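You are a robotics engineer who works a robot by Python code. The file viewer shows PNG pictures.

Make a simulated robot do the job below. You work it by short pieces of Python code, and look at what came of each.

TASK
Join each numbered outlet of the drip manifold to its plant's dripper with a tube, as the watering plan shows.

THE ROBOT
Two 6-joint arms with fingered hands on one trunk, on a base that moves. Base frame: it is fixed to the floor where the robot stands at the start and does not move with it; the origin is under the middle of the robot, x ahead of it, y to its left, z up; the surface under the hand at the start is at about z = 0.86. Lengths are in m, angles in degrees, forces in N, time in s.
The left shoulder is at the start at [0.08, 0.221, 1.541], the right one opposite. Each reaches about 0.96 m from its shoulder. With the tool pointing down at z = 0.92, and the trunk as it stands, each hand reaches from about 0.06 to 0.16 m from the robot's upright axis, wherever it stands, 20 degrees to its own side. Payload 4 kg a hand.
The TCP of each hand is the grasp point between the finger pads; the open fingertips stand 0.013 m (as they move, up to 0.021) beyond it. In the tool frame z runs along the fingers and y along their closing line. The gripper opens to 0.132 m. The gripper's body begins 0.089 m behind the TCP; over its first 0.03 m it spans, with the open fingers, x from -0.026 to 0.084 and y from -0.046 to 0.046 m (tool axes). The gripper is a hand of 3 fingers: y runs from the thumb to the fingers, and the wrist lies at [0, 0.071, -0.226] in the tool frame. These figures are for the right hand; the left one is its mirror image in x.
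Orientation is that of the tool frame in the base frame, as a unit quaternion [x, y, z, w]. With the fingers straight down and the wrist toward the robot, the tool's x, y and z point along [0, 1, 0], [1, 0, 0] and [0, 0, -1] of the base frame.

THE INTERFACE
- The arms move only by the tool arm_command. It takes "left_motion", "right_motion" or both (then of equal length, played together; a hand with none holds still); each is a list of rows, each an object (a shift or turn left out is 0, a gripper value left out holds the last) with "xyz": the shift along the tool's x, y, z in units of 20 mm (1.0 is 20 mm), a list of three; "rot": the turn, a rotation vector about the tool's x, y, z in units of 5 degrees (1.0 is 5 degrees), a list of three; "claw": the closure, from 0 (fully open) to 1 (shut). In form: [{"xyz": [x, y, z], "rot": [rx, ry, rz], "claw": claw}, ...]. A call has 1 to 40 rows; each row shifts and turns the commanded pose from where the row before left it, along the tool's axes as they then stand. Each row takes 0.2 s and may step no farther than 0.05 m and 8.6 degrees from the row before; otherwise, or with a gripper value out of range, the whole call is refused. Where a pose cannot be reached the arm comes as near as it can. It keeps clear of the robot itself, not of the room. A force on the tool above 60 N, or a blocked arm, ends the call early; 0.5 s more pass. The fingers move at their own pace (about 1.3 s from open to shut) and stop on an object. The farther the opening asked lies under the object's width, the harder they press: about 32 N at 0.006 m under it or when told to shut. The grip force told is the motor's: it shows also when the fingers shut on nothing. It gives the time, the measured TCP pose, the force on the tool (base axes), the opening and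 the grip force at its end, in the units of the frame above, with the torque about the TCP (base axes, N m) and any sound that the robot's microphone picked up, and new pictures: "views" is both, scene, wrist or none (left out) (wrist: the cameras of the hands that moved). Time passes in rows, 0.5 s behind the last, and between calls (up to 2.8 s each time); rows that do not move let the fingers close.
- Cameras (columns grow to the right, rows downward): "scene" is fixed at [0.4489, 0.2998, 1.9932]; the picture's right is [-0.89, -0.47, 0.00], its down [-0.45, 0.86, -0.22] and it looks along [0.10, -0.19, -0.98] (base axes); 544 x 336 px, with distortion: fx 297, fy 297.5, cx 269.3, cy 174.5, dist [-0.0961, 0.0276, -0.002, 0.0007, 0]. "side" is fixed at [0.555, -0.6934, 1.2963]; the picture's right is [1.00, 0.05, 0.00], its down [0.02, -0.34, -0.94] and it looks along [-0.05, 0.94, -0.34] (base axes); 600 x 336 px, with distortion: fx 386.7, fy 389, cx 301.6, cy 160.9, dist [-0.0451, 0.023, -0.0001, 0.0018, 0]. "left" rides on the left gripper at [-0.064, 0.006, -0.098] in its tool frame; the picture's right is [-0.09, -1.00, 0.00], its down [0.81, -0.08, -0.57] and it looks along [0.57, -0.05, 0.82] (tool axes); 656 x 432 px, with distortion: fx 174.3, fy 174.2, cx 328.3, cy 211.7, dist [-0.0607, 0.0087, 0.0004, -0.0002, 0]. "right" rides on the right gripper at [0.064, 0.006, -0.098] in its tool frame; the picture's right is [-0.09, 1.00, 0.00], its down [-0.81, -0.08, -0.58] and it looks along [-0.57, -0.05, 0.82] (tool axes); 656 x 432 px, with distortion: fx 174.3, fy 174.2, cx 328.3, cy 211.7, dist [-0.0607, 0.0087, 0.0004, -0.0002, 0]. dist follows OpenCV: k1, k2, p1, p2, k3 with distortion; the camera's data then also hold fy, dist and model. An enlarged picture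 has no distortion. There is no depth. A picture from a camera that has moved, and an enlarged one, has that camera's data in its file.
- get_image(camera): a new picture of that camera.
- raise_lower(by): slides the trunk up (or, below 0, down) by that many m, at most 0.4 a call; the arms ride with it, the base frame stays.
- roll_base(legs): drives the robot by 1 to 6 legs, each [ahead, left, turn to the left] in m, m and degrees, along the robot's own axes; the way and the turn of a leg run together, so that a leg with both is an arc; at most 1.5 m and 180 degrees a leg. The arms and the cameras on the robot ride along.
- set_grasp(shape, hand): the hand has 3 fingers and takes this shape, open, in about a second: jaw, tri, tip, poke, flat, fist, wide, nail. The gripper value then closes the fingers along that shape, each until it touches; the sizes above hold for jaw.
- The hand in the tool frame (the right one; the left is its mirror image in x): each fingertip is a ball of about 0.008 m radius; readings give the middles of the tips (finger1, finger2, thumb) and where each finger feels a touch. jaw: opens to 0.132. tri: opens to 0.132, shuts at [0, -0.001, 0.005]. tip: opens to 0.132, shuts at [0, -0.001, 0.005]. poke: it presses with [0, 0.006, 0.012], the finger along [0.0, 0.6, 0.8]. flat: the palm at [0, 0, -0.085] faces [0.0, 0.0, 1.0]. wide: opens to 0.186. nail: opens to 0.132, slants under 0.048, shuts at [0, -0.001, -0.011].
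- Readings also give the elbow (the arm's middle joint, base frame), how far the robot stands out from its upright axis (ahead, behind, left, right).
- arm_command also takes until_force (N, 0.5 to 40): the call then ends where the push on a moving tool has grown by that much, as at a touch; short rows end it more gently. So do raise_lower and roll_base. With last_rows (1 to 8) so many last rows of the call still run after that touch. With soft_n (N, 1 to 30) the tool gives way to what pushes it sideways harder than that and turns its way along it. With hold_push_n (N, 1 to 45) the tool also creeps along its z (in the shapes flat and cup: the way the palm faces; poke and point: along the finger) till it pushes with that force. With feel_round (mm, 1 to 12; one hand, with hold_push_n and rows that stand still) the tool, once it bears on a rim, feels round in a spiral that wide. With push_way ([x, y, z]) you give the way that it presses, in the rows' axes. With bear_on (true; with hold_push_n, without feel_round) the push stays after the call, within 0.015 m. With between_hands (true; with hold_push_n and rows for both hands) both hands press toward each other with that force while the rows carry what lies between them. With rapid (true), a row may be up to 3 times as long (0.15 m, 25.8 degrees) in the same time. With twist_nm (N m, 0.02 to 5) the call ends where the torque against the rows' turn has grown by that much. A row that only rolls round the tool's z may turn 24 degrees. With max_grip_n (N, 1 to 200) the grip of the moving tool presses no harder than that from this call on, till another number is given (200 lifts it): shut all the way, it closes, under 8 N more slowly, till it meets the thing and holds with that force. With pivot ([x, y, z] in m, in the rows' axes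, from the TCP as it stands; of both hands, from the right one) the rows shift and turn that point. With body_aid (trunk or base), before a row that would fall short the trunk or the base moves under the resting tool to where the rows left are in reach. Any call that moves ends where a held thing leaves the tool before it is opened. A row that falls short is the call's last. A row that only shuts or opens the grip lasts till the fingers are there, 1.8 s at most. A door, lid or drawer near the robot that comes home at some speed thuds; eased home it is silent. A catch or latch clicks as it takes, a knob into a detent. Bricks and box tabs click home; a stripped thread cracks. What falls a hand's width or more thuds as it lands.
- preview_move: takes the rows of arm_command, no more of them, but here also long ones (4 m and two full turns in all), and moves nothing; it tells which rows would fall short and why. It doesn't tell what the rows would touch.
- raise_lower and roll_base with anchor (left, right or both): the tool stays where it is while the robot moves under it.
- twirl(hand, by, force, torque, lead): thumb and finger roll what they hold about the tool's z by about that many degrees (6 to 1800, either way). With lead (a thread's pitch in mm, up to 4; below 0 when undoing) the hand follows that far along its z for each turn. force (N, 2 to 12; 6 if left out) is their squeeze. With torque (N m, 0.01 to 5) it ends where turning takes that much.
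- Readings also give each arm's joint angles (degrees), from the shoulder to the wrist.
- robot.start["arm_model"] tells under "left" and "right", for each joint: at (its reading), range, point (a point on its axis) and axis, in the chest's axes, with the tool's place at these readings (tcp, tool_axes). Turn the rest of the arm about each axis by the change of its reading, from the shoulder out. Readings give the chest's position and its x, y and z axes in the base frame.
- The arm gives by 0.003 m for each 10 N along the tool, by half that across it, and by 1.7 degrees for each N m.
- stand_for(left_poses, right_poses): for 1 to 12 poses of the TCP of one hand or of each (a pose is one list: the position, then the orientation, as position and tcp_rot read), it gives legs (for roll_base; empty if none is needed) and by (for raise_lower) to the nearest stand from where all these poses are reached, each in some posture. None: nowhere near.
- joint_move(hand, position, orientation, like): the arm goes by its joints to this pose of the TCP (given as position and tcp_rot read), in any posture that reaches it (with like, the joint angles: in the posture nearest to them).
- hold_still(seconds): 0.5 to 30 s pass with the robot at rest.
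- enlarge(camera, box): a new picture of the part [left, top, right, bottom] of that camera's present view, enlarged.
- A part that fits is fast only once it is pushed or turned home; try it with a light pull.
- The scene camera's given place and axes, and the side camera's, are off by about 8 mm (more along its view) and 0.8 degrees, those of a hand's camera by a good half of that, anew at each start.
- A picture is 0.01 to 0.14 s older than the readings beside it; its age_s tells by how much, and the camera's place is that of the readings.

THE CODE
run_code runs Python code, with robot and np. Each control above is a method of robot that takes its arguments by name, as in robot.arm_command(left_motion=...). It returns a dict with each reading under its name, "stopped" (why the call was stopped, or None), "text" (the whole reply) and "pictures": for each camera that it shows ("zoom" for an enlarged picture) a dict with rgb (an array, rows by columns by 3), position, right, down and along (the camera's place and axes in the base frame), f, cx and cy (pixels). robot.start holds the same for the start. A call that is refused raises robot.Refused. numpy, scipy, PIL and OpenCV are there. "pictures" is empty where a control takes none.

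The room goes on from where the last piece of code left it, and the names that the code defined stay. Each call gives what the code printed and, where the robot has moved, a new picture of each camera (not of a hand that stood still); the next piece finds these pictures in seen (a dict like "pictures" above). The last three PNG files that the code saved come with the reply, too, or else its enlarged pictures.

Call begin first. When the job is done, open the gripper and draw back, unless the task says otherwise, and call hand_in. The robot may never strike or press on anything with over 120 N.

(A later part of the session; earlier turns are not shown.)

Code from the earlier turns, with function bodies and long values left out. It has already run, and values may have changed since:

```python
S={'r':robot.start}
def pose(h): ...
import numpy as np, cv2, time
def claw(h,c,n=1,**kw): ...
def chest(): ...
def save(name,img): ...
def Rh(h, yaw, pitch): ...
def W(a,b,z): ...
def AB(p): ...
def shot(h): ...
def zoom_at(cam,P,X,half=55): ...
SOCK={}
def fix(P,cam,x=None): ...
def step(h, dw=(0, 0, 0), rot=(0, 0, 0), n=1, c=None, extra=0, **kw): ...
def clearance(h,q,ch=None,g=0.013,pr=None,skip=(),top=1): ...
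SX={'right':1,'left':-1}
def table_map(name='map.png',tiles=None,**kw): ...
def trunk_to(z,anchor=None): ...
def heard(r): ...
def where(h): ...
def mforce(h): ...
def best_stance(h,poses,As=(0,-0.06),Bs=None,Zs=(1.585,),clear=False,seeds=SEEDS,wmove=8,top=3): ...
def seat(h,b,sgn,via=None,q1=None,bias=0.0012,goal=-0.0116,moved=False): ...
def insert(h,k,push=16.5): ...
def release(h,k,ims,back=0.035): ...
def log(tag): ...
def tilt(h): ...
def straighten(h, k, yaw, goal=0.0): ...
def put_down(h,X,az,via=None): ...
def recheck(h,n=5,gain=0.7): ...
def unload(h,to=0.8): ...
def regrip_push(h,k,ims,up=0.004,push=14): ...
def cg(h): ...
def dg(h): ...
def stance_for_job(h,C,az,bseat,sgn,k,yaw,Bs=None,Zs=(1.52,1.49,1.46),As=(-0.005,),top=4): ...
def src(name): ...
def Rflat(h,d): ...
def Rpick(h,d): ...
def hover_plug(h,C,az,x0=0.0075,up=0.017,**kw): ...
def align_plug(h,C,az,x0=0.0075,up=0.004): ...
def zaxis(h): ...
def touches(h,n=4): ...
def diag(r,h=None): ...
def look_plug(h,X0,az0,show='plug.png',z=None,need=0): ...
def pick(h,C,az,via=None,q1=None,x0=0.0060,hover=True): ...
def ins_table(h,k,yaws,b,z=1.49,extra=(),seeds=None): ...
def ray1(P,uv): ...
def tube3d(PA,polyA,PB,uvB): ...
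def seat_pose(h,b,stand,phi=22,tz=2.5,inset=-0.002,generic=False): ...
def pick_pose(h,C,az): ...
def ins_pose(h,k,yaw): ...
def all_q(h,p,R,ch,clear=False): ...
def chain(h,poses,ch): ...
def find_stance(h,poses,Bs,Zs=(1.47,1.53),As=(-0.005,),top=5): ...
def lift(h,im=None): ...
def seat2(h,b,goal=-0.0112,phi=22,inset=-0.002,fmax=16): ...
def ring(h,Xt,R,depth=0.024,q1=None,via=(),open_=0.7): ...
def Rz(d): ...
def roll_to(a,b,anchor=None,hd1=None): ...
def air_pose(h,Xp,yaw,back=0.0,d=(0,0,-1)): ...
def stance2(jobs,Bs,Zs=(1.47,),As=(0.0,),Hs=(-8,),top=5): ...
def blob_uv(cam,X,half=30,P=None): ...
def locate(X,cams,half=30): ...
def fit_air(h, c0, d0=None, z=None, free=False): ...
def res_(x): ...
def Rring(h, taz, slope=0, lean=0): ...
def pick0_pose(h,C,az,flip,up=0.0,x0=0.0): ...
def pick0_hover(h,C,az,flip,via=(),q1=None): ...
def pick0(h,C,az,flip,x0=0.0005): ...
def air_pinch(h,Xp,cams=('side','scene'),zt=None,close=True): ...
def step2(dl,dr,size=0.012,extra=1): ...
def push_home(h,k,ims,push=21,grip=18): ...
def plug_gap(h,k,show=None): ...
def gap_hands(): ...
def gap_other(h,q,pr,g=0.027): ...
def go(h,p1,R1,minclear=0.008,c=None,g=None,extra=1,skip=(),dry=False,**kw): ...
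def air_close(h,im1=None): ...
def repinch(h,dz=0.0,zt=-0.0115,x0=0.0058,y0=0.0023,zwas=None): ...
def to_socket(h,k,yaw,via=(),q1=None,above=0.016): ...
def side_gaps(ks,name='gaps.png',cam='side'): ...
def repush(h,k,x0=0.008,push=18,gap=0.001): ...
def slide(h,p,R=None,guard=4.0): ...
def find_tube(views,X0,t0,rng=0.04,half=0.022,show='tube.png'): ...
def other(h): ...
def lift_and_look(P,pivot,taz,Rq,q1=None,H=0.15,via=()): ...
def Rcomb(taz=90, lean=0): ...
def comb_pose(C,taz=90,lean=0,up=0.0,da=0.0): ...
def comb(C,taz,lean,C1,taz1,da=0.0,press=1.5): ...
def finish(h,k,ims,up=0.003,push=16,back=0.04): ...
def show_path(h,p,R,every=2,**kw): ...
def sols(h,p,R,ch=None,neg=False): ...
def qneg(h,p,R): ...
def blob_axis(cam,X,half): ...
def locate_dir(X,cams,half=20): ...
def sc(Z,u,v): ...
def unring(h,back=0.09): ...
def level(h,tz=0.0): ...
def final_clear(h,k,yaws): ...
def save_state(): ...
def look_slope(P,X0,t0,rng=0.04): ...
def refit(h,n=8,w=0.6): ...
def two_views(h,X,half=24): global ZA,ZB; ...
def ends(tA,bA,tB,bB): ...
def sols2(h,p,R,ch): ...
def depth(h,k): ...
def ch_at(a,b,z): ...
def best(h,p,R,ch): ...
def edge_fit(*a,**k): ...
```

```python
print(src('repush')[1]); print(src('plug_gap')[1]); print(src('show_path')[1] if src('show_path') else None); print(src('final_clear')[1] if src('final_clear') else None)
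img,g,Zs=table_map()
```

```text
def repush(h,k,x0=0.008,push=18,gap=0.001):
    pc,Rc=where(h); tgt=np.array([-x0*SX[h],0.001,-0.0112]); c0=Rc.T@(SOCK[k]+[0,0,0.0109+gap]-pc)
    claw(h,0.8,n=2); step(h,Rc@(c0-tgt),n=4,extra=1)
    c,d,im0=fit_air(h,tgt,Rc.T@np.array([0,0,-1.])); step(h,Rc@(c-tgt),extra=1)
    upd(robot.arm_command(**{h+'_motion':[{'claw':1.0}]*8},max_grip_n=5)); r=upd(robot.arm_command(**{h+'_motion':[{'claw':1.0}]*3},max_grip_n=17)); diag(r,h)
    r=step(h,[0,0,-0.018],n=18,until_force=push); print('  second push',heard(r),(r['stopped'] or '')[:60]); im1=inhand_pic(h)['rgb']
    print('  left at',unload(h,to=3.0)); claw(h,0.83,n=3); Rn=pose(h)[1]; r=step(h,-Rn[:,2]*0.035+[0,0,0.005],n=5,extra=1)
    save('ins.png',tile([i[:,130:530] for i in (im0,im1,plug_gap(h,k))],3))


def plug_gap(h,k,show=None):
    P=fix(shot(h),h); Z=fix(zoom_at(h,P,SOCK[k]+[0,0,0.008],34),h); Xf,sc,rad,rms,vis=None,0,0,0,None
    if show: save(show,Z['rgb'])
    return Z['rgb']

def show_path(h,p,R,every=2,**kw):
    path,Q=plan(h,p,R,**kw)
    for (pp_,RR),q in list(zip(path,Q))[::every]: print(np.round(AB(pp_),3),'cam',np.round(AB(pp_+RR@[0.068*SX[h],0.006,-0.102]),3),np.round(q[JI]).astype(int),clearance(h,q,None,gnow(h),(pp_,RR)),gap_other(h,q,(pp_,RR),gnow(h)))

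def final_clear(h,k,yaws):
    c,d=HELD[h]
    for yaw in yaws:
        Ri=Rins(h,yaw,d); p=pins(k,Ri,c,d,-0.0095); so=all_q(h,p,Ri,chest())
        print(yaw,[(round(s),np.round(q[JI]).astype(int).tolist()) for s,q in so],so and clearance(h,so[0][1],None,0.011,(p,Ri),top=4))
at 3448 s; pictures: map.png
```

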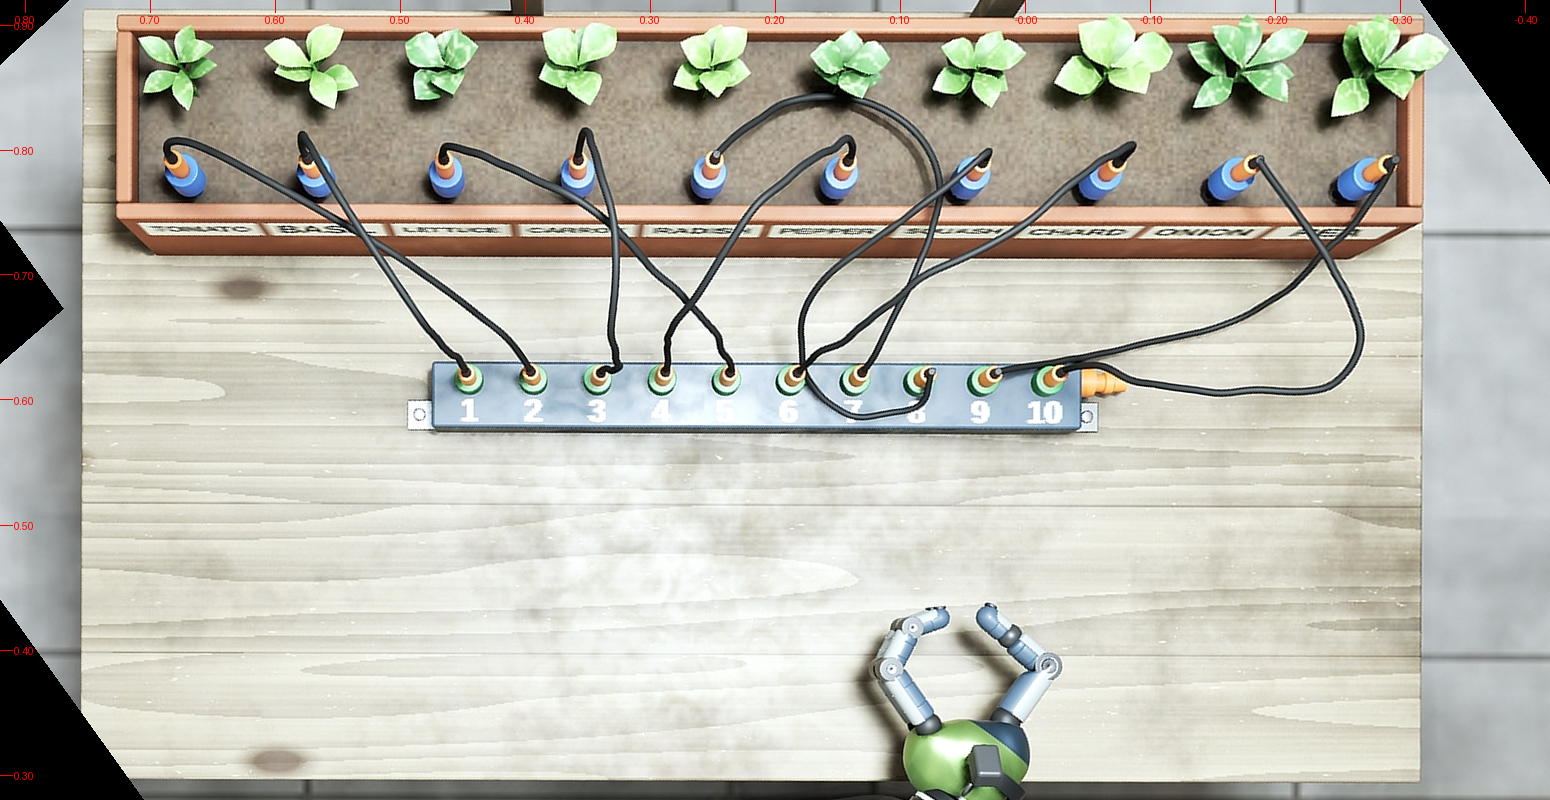

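```python
def rp_pose(h,k,yaw,pitch=2.0,back=0.0):
    R=Rh(h,yaw,pitch); tgt=np.array([-0.008*SX[h],0.001,-0.0112+back]); return SOCK[k]+[0,0,0.0119]-R@tgt,R
for yaw in (-5,-13,0,8):
    p,R=rp_pose('left','o10',yaw); b=best('left',p,R,chest()); print(yaw,b)
    if b:
        q=qneg('left',p,R); print('   ',clearance('left',q,None,0.026,(p,R),top=4))
```

```text
-5 (7.5, [-37, 18, 0, 51, 157, -21, -67])
    [(-0.0123, 'po9', 'dj'), (-0.0028, 'o9', 'dj'), (0.0066, 'o10', 'tip'), (0.0093, 'manifold', 'mj')]
-13 (22.3, [-33, 17, 0, 52, 132, -28, -44])
    [(-0.0144, 'po9', 'dj'), (-0.0028, 'o9', 'dj'), (0.0066, 'o10', 'tip'), (0.0089, 'table', 'wrist')]
0 None
8 (9.9, [-42, 22, 0, 44, -154, -24, -112])
    [(-0.0016, 'o9', 'dj'), (-0.0009, 'po9', 'dj'), (0.0066, 'o10', 'tip'), (0.0095, 'po10', 'tip')]
at 3448 s; pictures: none, as the robot has not moved
```

```python
go('left',W(.42,.30,1.10),Rh('left',-10,25),via=[W(.42,.15,1.0)],step=.015)
for yaw in (13,6,20):
    p,R=rp_pose('right','o10',yaw); b=best('right',p,R,chest()); print(yaw,b)
    if b:
        q=qneg('right',p,R); print('   ',clearance('right',q,None,0.026,(p,R),top=4))
p,R=rp_pose('right','o10',13,back=.06)
go('right',p,R,q1=qneg('right',p,R),via=[W(.43,-.18,1.12),W(.45,-.06,.97)],step=.03,astep=8,dry=True);
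```

```text
rows 21 start (0.0569, 'table', 'palm') min (0.0574, 'table', 'flange') at 1 end (0.2231, 'table', 'dj') margin 9 q [ 18 -17 135  64 -83  49]
13 (26.3, [5, 4, 0, 69, 98, -59, -17])
    [(0.0033, 'table', 'wrist'), (0.0066, 'o10', 'tip'), (0.0089, 'po9', 'dist'), (0.0091, 'manifold', 'mj')]
6 (23.5, [1, 2, 0, 72, 102, -49, -19])
    [(0.0035, 'table', 'wrist'), (0.0044, 'po9', 'dist'), (0.0066, 'o10', 'tip'), (0.0095, 'po10', 'tip')]
20 (30.0, [8, 7, 0, 66, 95, -69, -17])
    [(0.0033, 'table', 'wrist'), (0.0066, 'o10', 'tip'), (0.009, 'manifold', 'mj'), (0.0095, 'po10', 'tip')]
[ 0.531 -0.24   1.281] z [ 0.74 -0.2  -0.64] [  30   23  140   56 -111  102] (0.1736, 'table', 'elbow')
[ 0.518 -0.232  1.26 ] z [ 0.77 -0.15 -0.62] [  32   18  142   60 -110   97] (0.1688, 'table', 'elbow')
[ 0.505 -0.224  1.239] z [ 0.79 -0.08 -0.6 ] [  34   13  142   65 -109   90] (0.1707, 'table', 'elbow')
[ 0.492 -0.217  1.218] z [ 0.82 -0.02 -0.58] [  37    8  142   69 -108   83] (0.179, 'table', 'elbow')
[ 0.478 -0.209  1.197] z [ 0.83  0.04 -0.55] [  39    3  141   72 -108   76] (0.1921, 'table', 'elbow')
[ 0.465 -0.201  1.176] z [ 0.85  0.1  -0.52] [  41   -2  140   76 -108   68] (0.2019, 'table', 'fore')
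[ 0.452 -0.193  1.155] z [ 0.86  0.16 -0.49] [  42   -6  138   78 -108   60] (0.2125, 'table', 'fore')
[ 0.439 -0.185  1.134] z [ 0.87  0.21 -0.45] [  44  -10  136   81 -109   52] (0.2249, 'table', 'fore')
[ 0.431 -0.175  1.113] z [ 0.88  0.26 -0.4 ] [  45  -14  133   82 -109   45] (0.2275, 'table', 'fore')
[ 0.434 -0.159  1.093] z [ 0.89  0.3  -0.36] [  43  -16  130   82 -107   38] (0.2118, 'table', 'dj')
[ 0.436 -0.142  1.073] z [ 0.89  0.33 -0.31] [  40  -18  126   83 -104   31] (0.1904, 'table', 'dj')
[ 0.439 -0.126  1.053] z [ 0.9   0.34 -0.26] [  38  -19  121   83 -101   24] (0.1691, 'table', 'dj')
[ 0.442 -0.11   1.033] z [ 0.91  0.35 -0.22] [ 35 -20 117  84 -97  18] (0.1469, 'table', 'wrist')
[ 0.444 -0.094  1.012] z [ 0.92  0.36 -0.18] [ 31 -21 113  85 -93  12] (0.1174, 'table', 'wrist')
[ 0.447 -0.078  0.992] z [ 0.92  0.35 -0.15] [ 28 -21 108  87 -88   6] (0.0895, 'table', 'wrist')
[ 0.45  -0.062  0.972] z [ 0.93  0.34 -0.12] [ 24 -21 104  89 -83   1] (0.0632, 'table', 'wrist')
[ 0.471 -0.053  0.962] z [ 0.94  0.33 -0.09] [ 20 -18  99  91 -79  -3] (0.0473, 'table', 'wrist')
[ 0.494 -0.046  0.953] z [ 0.95  0.3  -0.07] [ 17 -15  94  92 -75  -6] (0.0343, 'table', 'wrist')
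[ 0.517 -0.039  0.944] z [ 0.96  0.28 -0.05] [ 14 -12  90  94 -70  -9] (0.0228, 'table', 'wrist')
[ 0.54  -0.031  0.935] z [ 0.97  0.25 -0.04] [ 11  -9  85  95 -66 -12] (0.0128, 'table', 'wrist')
[ 0.564 -0.024  0.925] z [ 0.97  0.22 -0.03] [  9  -6  80  97 -62 -16] (0.0042, 'table', 'wrist')
rows 20 start (0.1736, 'table', 'elbow') min (0.0042, 'table', 'wrist') at 20 end (0.0042, 'table', 'wrist') margin 5 q [  9  -6  80  97 -62 -16]
every row is in reach
right fingertips at the last pose, as now bent (base frame): [[0.552, -0.132, 0.938], [0.551, -0.132, 0.914], [0.538, -0.077, 0.926]]
at 3453 s; pictures: scene, left, side
```

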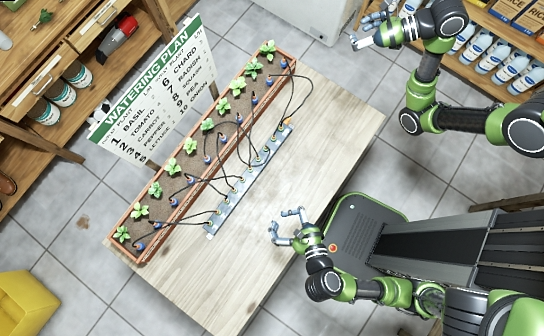

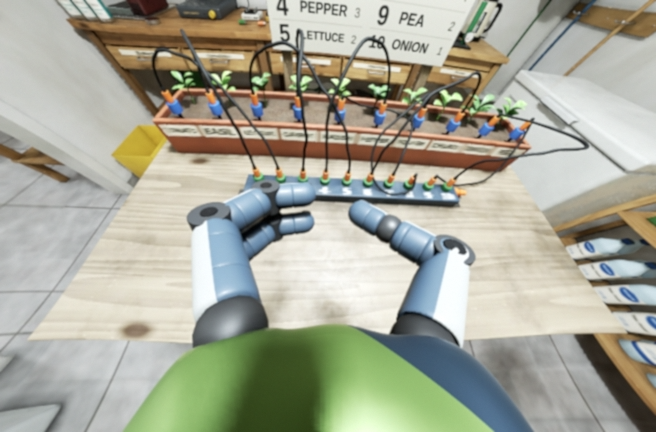

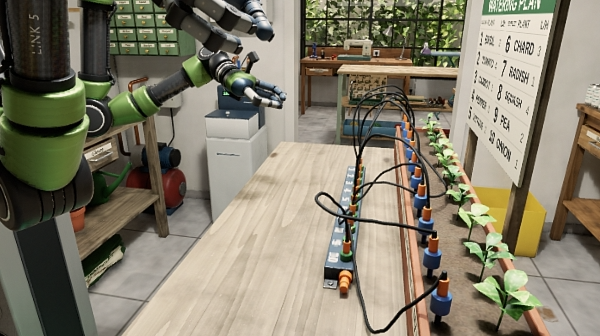

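```python
p,R=rp_pose('right','o10',15,pitch=6,back=.05)
go('right',p,R,q1=qneg('right',p,R),via=[W(.45,-.16,1.15),W(.45,-.06,.985)],step=.015,extra=3)
save('a.png',plug_gap('right','o10'))
```

```text
rows 59 start (0.1736, 'table', 'elbow') min (0.021, 'manifold', 'dj') at 59 end (0.021, 'manifold', 'dj') margin 4 q [  9  -4  82  91 -64  -8]
at 3467 s; pictures: scene, right, side, a.png
```

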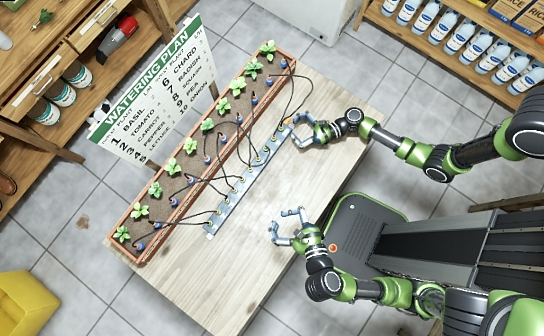

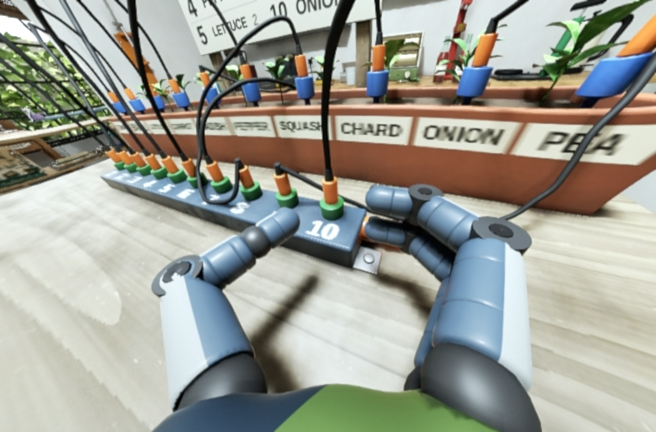

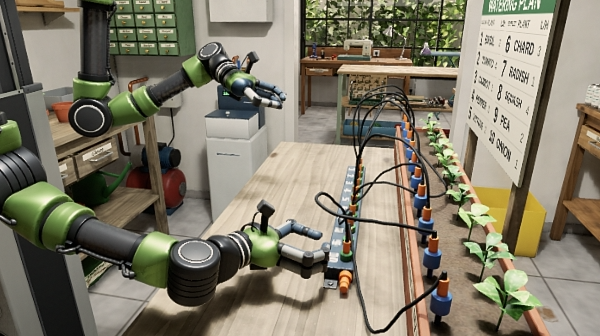

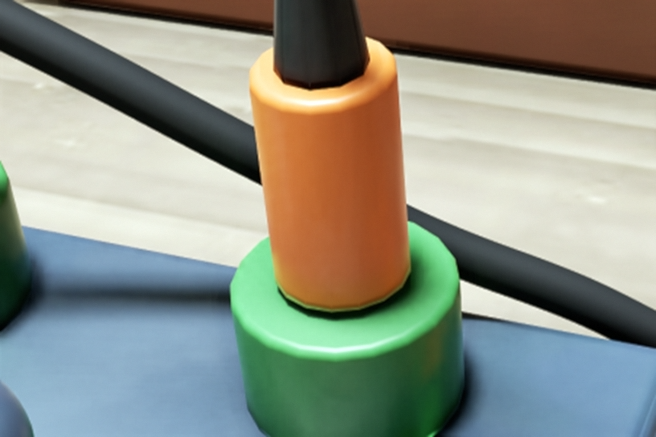

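```python
repush('right','o10',push=16)
```

```text
air: c [ -6.5   1.8 -11.2] tilt y,z [0.2 6.5] [29, 40, 19] rms 0.53
   F [-0.5  0.3 -0.1] grip 16.8 gap 0.0072 tips [[11.8, 9.4, -11.4], [-12.1, 13.0, -10.5], [-0.4, -11.2, -12.8]] [[10.3, 3.6, -12.8], [-10.9, 7.4, -9.7], [-0.7, -5.2, -12.3]]
  second push [] stopped in row 11 (right hand): the force on the tool change
  left at [0.55 1.32 0.55]
at 3480 s; pictures: scene, right, side, ins.png
```

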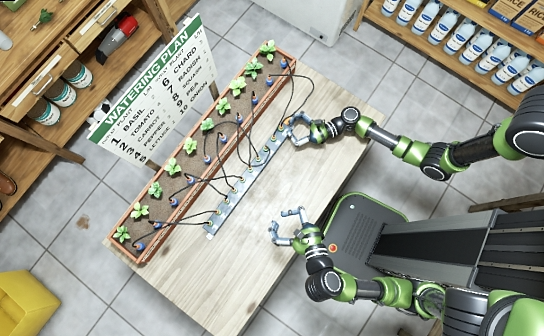

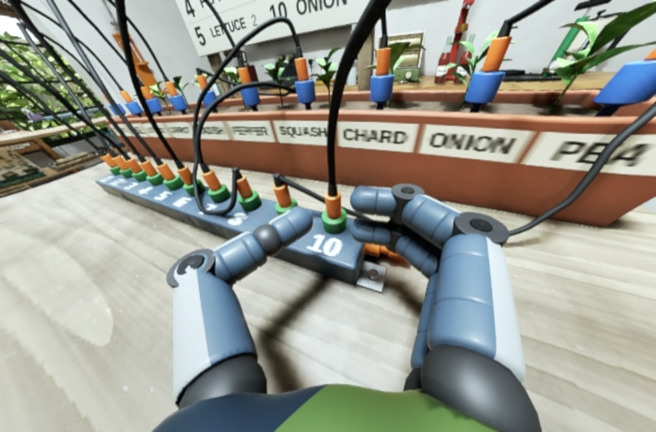

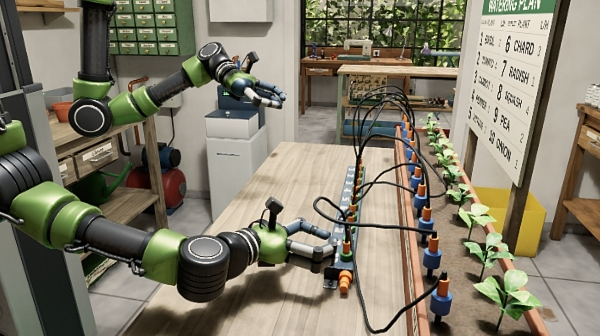

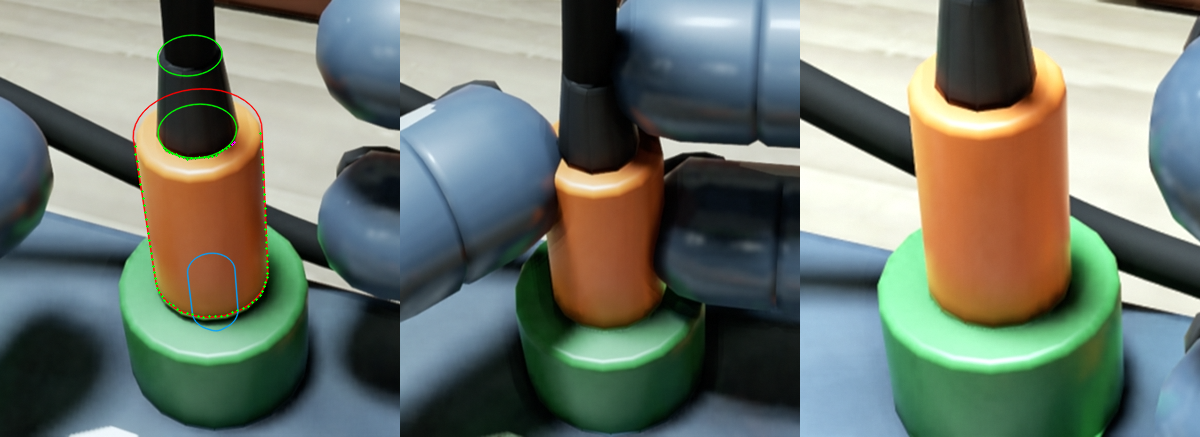

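```python
side_gaps(['o9','d7','d8','d9','d10'],cam='right')
go('right',W(.46,-.055,.975),Rh('right',15,8),via=[W(.52,-.035,.94)],step=.012,extra=3)
Ps=fix(shot('side'),'side'); save('a.png',fix(zoom_at('side',Ps,SOCK['d9']+[0,0,.02],35),'side')['rgb'])
```

```text
rows 15 start (0.0203, 'manifold', 'dj') min (0.0228, 'manifold', 'tip') at 1 end (0.0771, 'table', 'wrist') margin 40 q [ 18 -23 107  85 -73   1]
at 3484 s; pictures: scene, right, side, gaps.png, a.png
```

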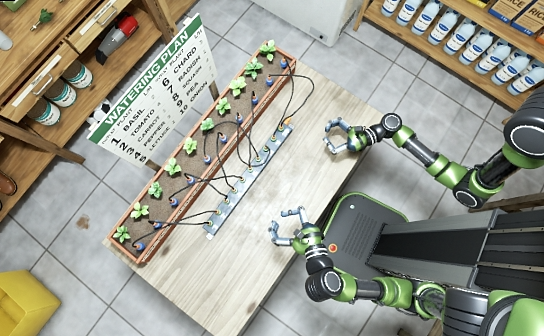

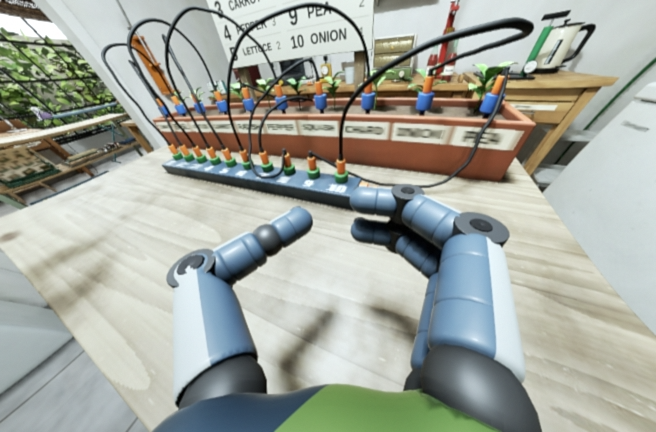

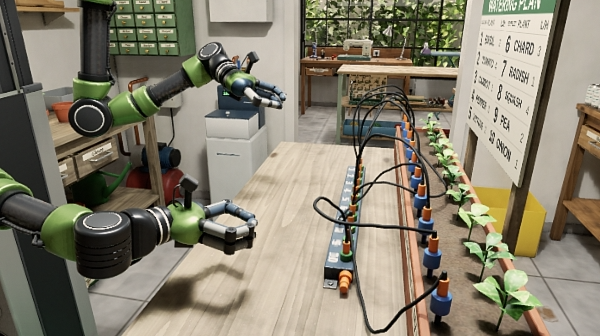

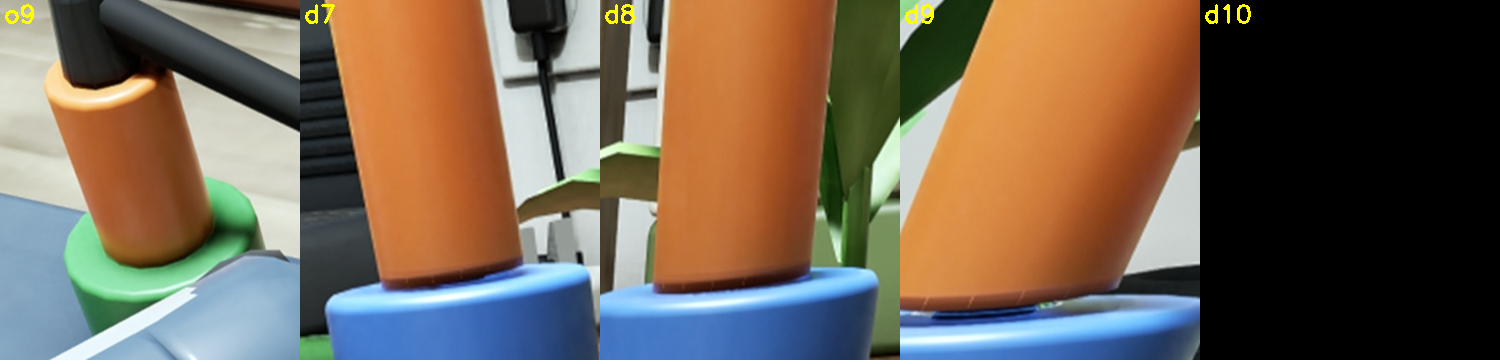

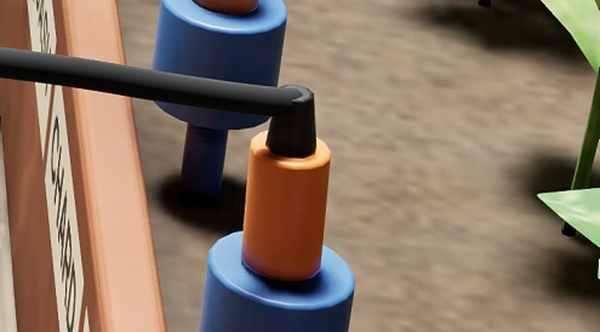

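```python
claw('right',1.0,n=6,max_grip_n=20)
tips=np.array(S['r']['right_fingertips']); print(tips,S['r']['right_finger_force'])
TIPL=tips[np.argmin(tips[:,0])]; print(TIPL)
def top_pose(h,k,R,up,tip): return SOCK[k]+[0,0,0.0345+0.008+up]-R@tip
R=Rh('right',0,48)
for up in (.05,0): print(best('right',top_pose('right','d9',R,up,TIPL),R,chest()))
p=top_pose('right','d9',R,.03,TIPL)
go('right',p,R,q1=qneg('right',p,R),via=[W(.47,-.09,1.12),W(.55,-.11,1.17),W(.72,-.115,1.14)],step=.04,astep=8,dry=True);
```

```text
[[ 0.0115  0.0032 -0.0114]
 [-0.0124  0.003  -0.0121]
 [ 0.0003 -0.0033 -0.0133]] 20.3
[-0.0124  0.003  -0.0121]
(31.7, [11, 33, 0, 81, 47, -83, 71])
(36.5, [11, 31, 0, 76, 48, -78, 66])
[ 0.459 -0.055  0.974] z [ 0.96  0.25 -0.13] [ 18 -23 107  86 -73   0] (0.075, 'table', 'wrist')
[ 0.461 -0.063  1.007] z [ 0.95  0.26 -0.16] [ 20 -23 113  83 -76   9] (0.1135, 'table', 'wrist')
[ 0.464 -0.071  1.04 ] z [ 0.94  0.27 -0.2 ] [ 22 -22 119  80 -80  17] (0.1537, 'table', 'wrist')
[ 0.466 -0.079  1.073] z [ 0.93  0.28 -0.24] [ 24 -20 125  78 -84  26] (0.1916, 'table', 'dj')
[ 0.469 -0.086  1.105] z [ 0.92  0.28 -0.27] [ 25 -17 130  77 -87  35] (0.2207, 'po10', 'tip')
[ 0.485 -0.094  1.13 ] z [ 0.91  0.27 -0.32] [ 25 -12 132  75 -90  43] (0.2162, 'table', 'fore')
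[ 0.513 -0.101  1.147] z [ 0.89  0.27 -0.36] [ 24  -5 130  73 -92  51] (0.2004, 'table', 'fore')
[ 0.541 -0.108  1.164] z [ 0.88  0.25 -0.4 ] [ 23   1 128  72 -94  57] (0.1802, 'table', 'fore')
[ 0.581 -0.111  1.165] z [ 0.85  0.23 -0.47] [ 21   8 122  68 -95  62] (0.1682, 'table', 'fore')
[ 0.614 -0.112  1.159] z [ 0.83  0.2  -0.52] [ 20  13 117  65 -95  64] (0.1667, 'table', 'fore')
[ 0.647 -0.113  1.153] z [ 0.81  0.18 -0.56] [ 18  18 110  62 -94  66] (0.1452, 'pd9', 'dj')
[ 0.68  -0.114  1.147] z [ 0.78  0.14 -0.61] [ 16  23 104  59 -93  67] (0.1238, 'pd9', 'tip')
[ 0.714 -0.115  1.141] z [ 0.76  0.11 -0.65] [ 15  28  96  55 -91  68] (0.1022, 'plants', 'dj')
[ 0.735 -0.111  1.108] z [ 0.72  0.06 -0.69] [ 13  29  89  52 -88  69] (0.0666, 'plants', 'dj')
[ 0.748 -0.108  1.077] z [ 0.69  0.02 -0.73] [ 12  31  84  49 -84  69] (0.0362, 'plants', 'dj')
[ 0.755 -0.107  1.062] z [ 0.67  0.   -0.74] [ 11  31  81  47 -82  69] (0.021, 'plants', 'dj')
rows 15 start (0.075, 'table', 'wrist') min (0.021, 'plants', 'dj') at 15 end (0.021, 'plants', 'dj') margin 15 q [ 11  31  81  47 -82  69]
every row is in reach
right fingertips at the last pose, as now bent (base frame): [[0.735, -0.212, 1.078], [0.717, -0.212, 1.062], [0.725, -0.206, 1.072]]
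at 3488 s; pictures: scene, right, side
```

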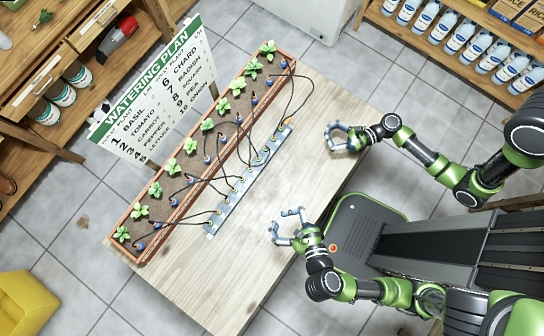

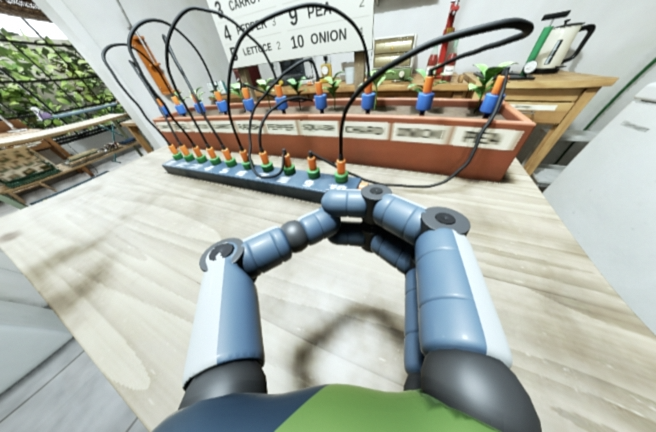

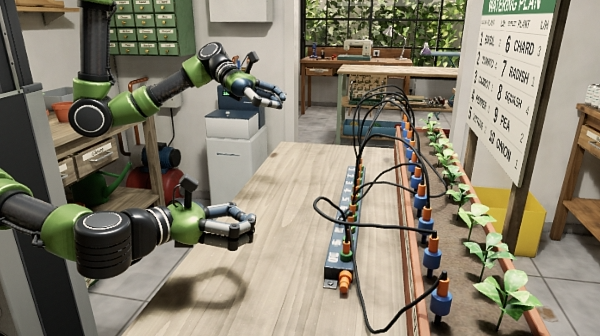

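```python
TIPP=TIPL+np.array([0,0.002,0])
p=top_pose('right','d9',R,.012,TIPP)
go('right',p,R,q1=qneg('right',p,R),via=[W(.47,-.09,1.12),W(.55,-.11,1.17),W(.72,-.115,1.14),p+[0,0,.04]],step=.015,minclear=.002,extra=3)
def top_look(h,k):
    X=SOCK[k]+[0,0,.035]; Ps=fix(shot('side'),'side'); Ph=fix(shot(h),h)
    Za=fix(zoom_at('side',Ps,X,35 if k=='d9' else 22),'side'); Zb=fix(zoom_at(h,Ph,X,60),h)
    save('a.png',np.hstack([cv2.resize(Za['rgb'],(750,420)),cv2.resize(Zb['rgb'],(637,420))]))
top_look('right','d9')
```

```text
rows 60 start (0.075, 'table', 'wrist') min (0.005, 'pd9', 'tip') at 60 end (0.005, 'pd9', 'tip') margin 15 q [ 11  30  79  48 -80  67]
at 3504 s; pictures: scene, right, side, a.png
```

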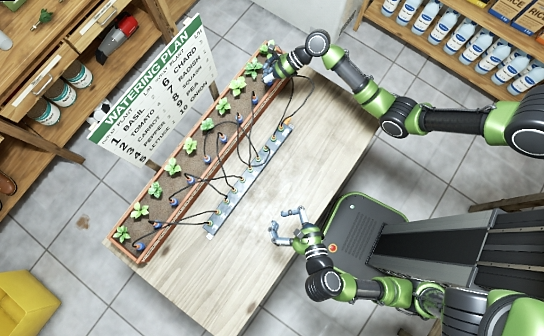

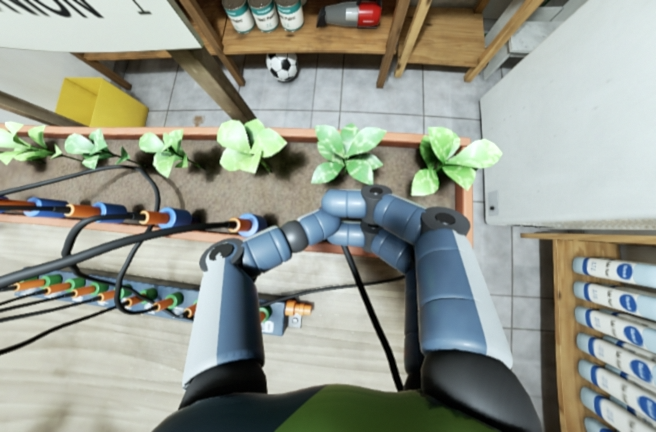

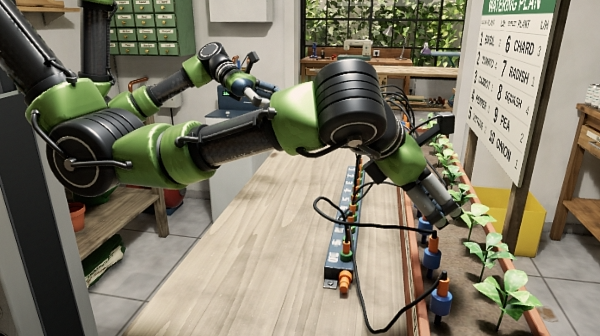

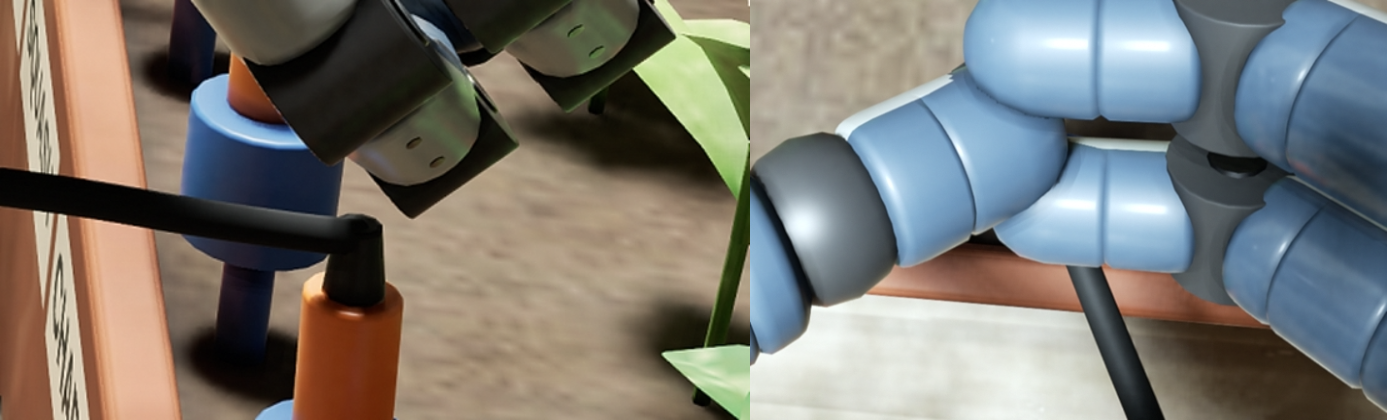

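```python
r=step('right',[0,0,-.018],n=18,until_force=2.5); print(r['stopped'])
r=step('right',extra=3); pc,Rc=where('right')
print(AB(mforce('right')),'tip-socket',np.round(AB(pc+Rc@TIPL-SOCK['d9'])*1000,1),r.get('right_touch'),r['right_fingertips'])
top_look('right','d9')
```

```text
stopped in row 17 (right hand): the force on the tool changed by as much as was asked; the commanded pose now lies on the row's line, as far along as the tool got
[ 0.536  -0.4401  0.97  ] tip-socket [-1.1  1.9 40.7] None [[0.0117, 0.0024, -0.0124], [-0.0119, 0.0021, -0.0123], [-0.0006, -0.0003, -0.0146]]
at 3511 s; pictures: scene, right, side, a.png
```

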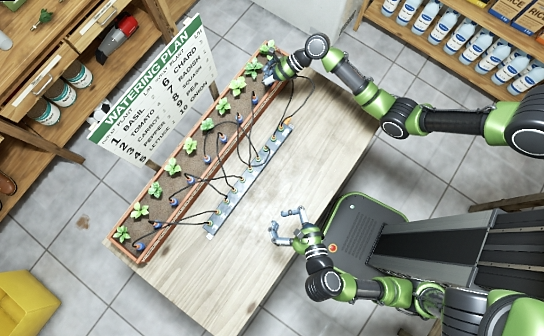

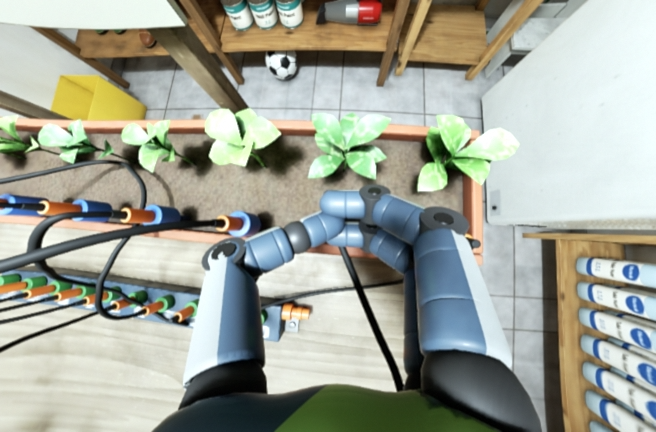

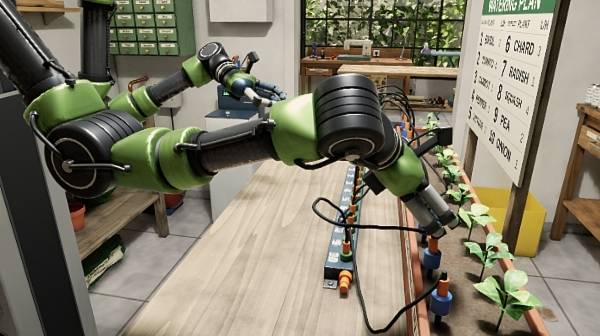

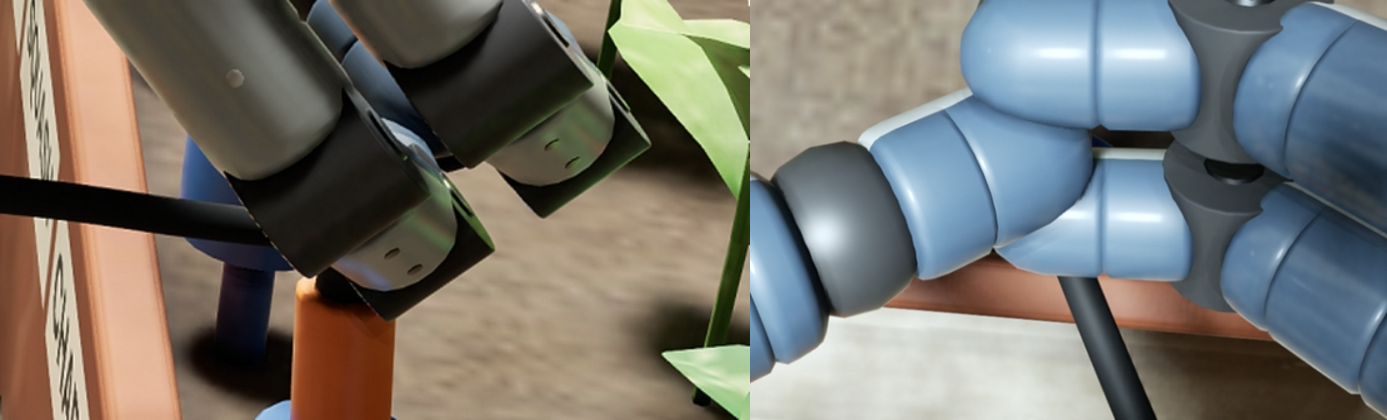

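```python
r=step('right',[0,0,-.005],n=6,until_force=5); r=step('right',extra=3); pc,Rc=where('right'); F=mforce('right')
print(AB(F),'tip-socket',np.round(AB(pc+Rc@TIPL-SOCK['d9'])*1000,1),heard(r))
if np.linalg.norm(F[:2])<max(1.5,0.6*F[2]):
    r=step('right',[0,0,-.008],n=8,until_force=9); print(r['stopped'],heard(r)); r=step('right',extra=3); pc,Rc=where('right'); F=mforce('right')
    print(AB(F),'tip-socket',np.round(AB(pc+Rc@TIPL-SOCK['d9'])*1000,1),heard(r))
step('right',[0,0,.04],n=10,extra=2)
Ps=fix(shot('side'),'side'); save('a.png',fix(zoom_at('side',Ps,SOCK['d9']+[0,0,.02],35),'side')['rgb'])
```

```text
[0.5587 0.4819 1.36  ] tip-socket [-0.9  1.4 40.4] []
stopped in row 8 (right hand): the force on the tool changed by as much as was asked; the commanded pose now lies on the row's line, as far along as the tool got []
[ 0.855  -0.1936  3.16  ] tip-socket [-1.   2.8 39.5] []
at 3522 s; pictures: scene, right, side, a.png
```

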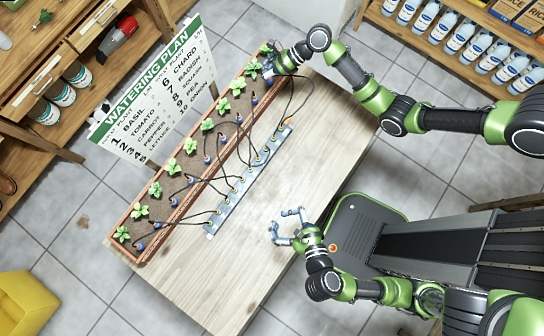

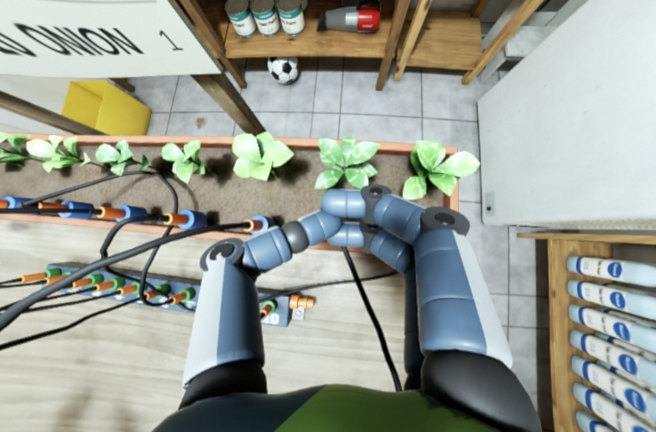

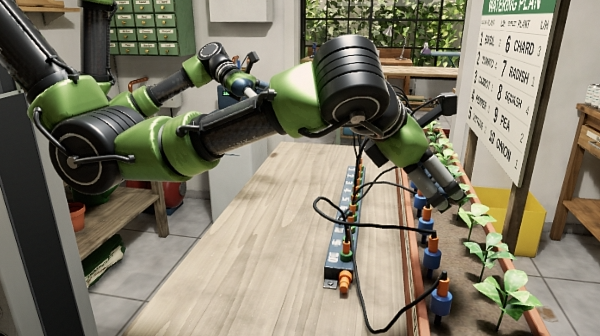

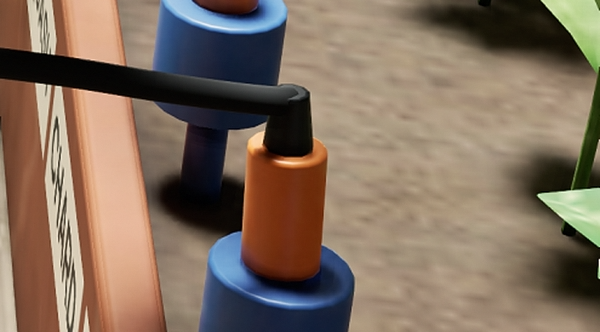

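```python
pc,Rc=where('right'); e=SOCK['d9']+W(-.001,.002,.046)-(pc+Rc@TIPL)
step('right',e,n=8,extra=1)
r=step('right',[0,0,-.02],n=20,until_force=17); print(r['stopped'],r['right_force'],heard(r)); r=step('right',extra=3); pc,Rc=where('right'); F=mforce('right')
print(AB(F),'tip-socket',np.round(AB(pc+Rc@TIPL-SOCK['d9'])*1000,1),heard(r))
step('right',[0,0,.04],n=10,extra=2)
Ps=fix(shot('side'),'side'); save('a.png',fix(zoom_at('side',Ps,SOCK['d9']+[0,0,.02],35),'side')['rgb'])
side_gaps(['d9'],cam='left')
```

```text
stopped in row 19 (right hand): the force on the tool changed by as much as was asked; the commanded pose now lies on the row's line, as far along as the tool got [0.6, -0.5, 4.6] []
[1.4246 0.1384 4.17  ] tip-socket [-1.8  2.1 39.7] []
at 3535 s; pictures: scene, side, a.png, gaps.png
```

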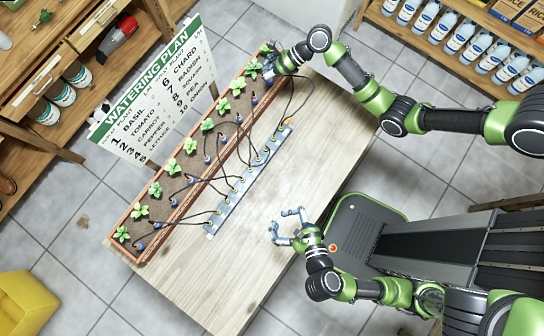

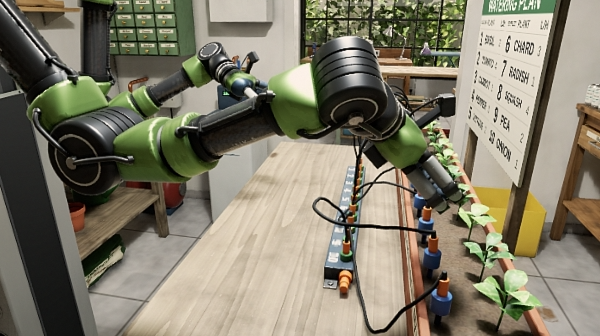

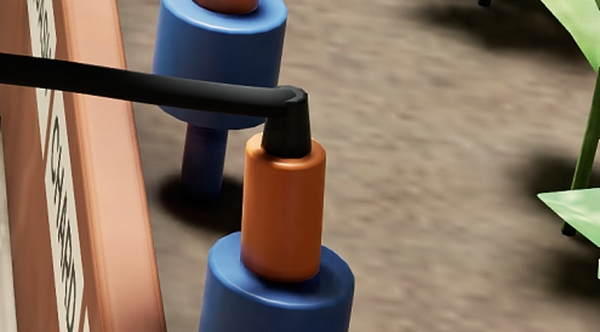

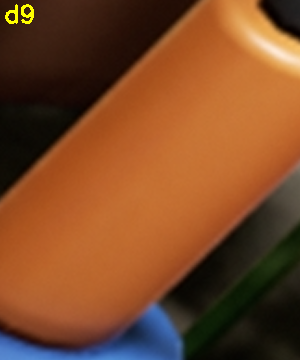

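```python
p=W(.46,-.11,.95); R=Rh('right',5,4)
go('right',p,R,q1=qneg('right',p,R),via=[W(.72,-.115,1.14),W(.55,-.11,1.17),W(.45,-.10,1.10)],step=.015,extra=3)
side_gaps(['d8','d9','d10','o9','o10'],cam='right')
```

```text
Traceback (most recent call last):
  File "code443", line 2, in <module>
    go('right',p,R,q1=qneg('right',p,R),via=[W(.72,-.115,1.14),W(.55,-.11,1.17),W(.45,-.10,1.10)],step=.015,extra=3)
                      ~~~~^^^^^^^^^^^^^
Short: no solution with j5<0
at 3535 s; pictures: none, as the robot has not moved
```

```python
p=W(.47,-.07,.955); R=Rh('right',10,6); print(best('right',p,R,chest()))
go('right',p,R,via=[W(.72,-.115,1.14),W(.55,-.11,1.17),W(.46,-.09,1.10)],step=.015,extra=3)
side_gaps(['d8','d9','d10','o9','o10'],cam='right')
```

```text
None
rows 60 start (0.0262, 'plants', 'dj') min (0.034, 'plants', 'dj') at 1 end (0.0497, 'table', 'wrist') margin 16 q [ 18 -22 102  89 -68  -5]
at 3551 s; pictures: scene, right, side, gaps.png
```

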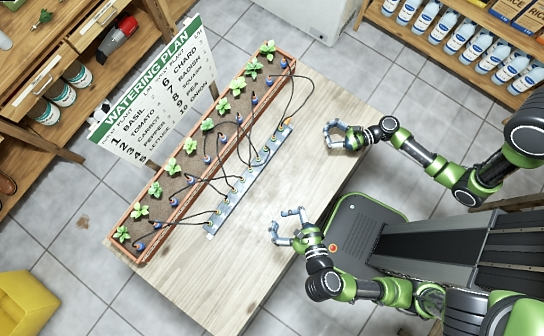

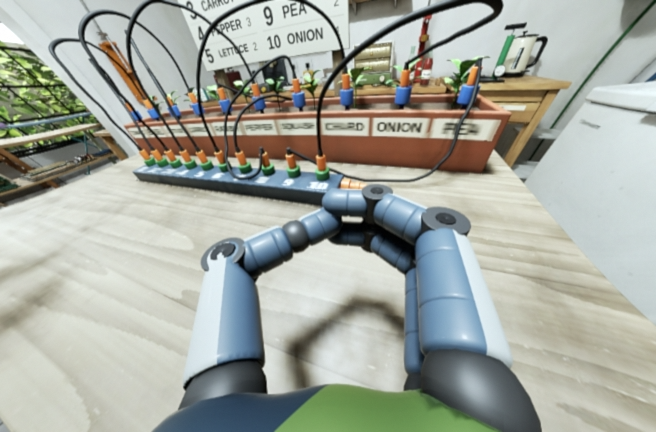

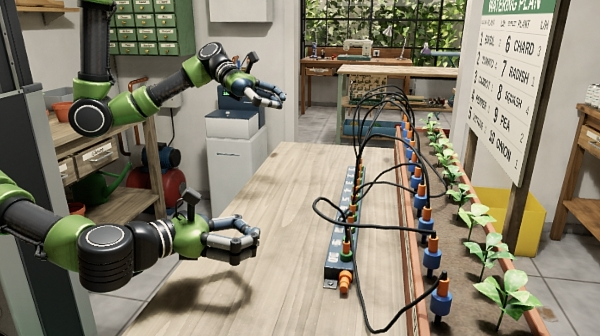

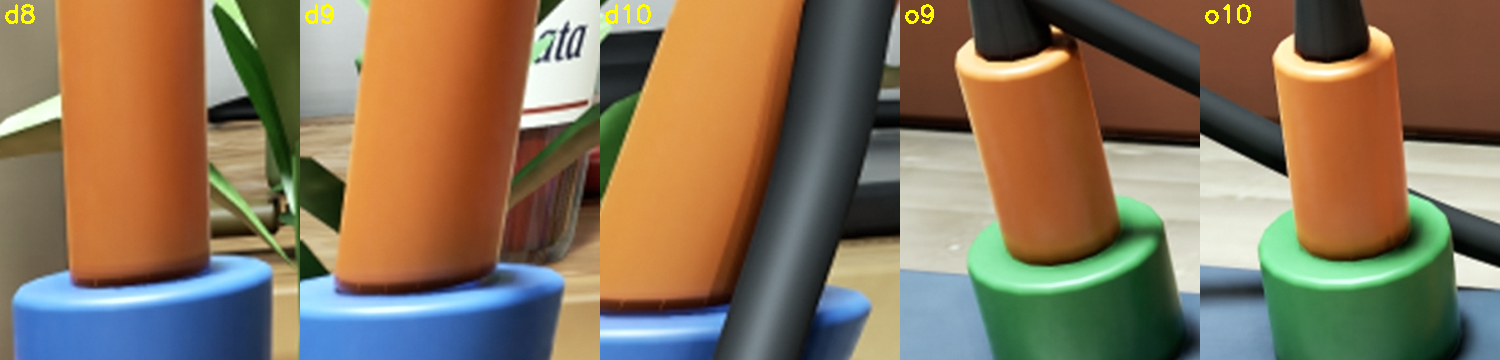

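```python
for (a,b,z) in ((-.02,.40,1.44),(-.02,.40,1.40),(-.01,.42,1.42)):
    ch=ch_at(a,b,z)
    for pitch in (72,80):
        R=Rh('right',0,pitch)
        print(a,b,z,pitch,[best('right',top_pose('right','d5',R,up,TIPP),R,ch) for up in (.16,0.0,-.01)])
Ps=fix(shot('side'),'side'); Pc=fix(shot('scene'),'scene')
Xm=W(.70,.25,1.06)
ZS=fix(zoom_at('side',Ps,Xm,50),'side'); ZC=fix(zoom_at('scene',Pc,Xm,50),'scene')
save('a.png',np.hstack([cv2.resize(ZS['rgb'],(760,420)),cv2.resize(ZC['rgb'],(686,420))]))
```

```text
-0.02 0.4 1.44 72 [(6.4, [8, 49, 0, 78, 45, -109, 98]), (20.8, [8, 39, 0, 68, 42, -94, 84]), (21.8, [8, 39, 0, 67, 42, -93, 83])]
-0.02 0.4 1.44 80 [(3.5, [7, 54, 0, 69, 45, -112, 101]), (17.7, [7, 45, 0, 58, 41, -97, 87]), (18.8, [7, 45, 0, 57, 41, -96, 86])]
-0.02 0.4 1.4 72 [(3.6, [8, 53, 0, 78, 46, -111, 101]), (16.7, [8, 41, 0, 72, 42, -98, 88]), (17.7, [8, 40, 0, 71, 42, -97, 87])]
-0.02 0.4 1.4 80 [(0.8, [7, 57, 0, 69, 46, -114, 103]), (13.6, [7, 46, 0, 63, 42, -101, 91]), (14.6, [7, 46, 0, 62, 42, -100, 90])]
-0.01 0.42 1.42 72 [(2.9, [9, 50, 0, 81, 47, -112, 99]), (16.5, [9, 38, 0, 73, 43, -99, 86]), (17.5, [9, 38, 0, 72, 43, -98, 85])]
-0.01 0.42 1.42 80 [None, (13.2, [9, 44, 0, 64, 42, -102, 89]), (14.2, [9, 43, 0, 63, 42, -101, 88])]
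at 3553 s; pictures: a.png
```

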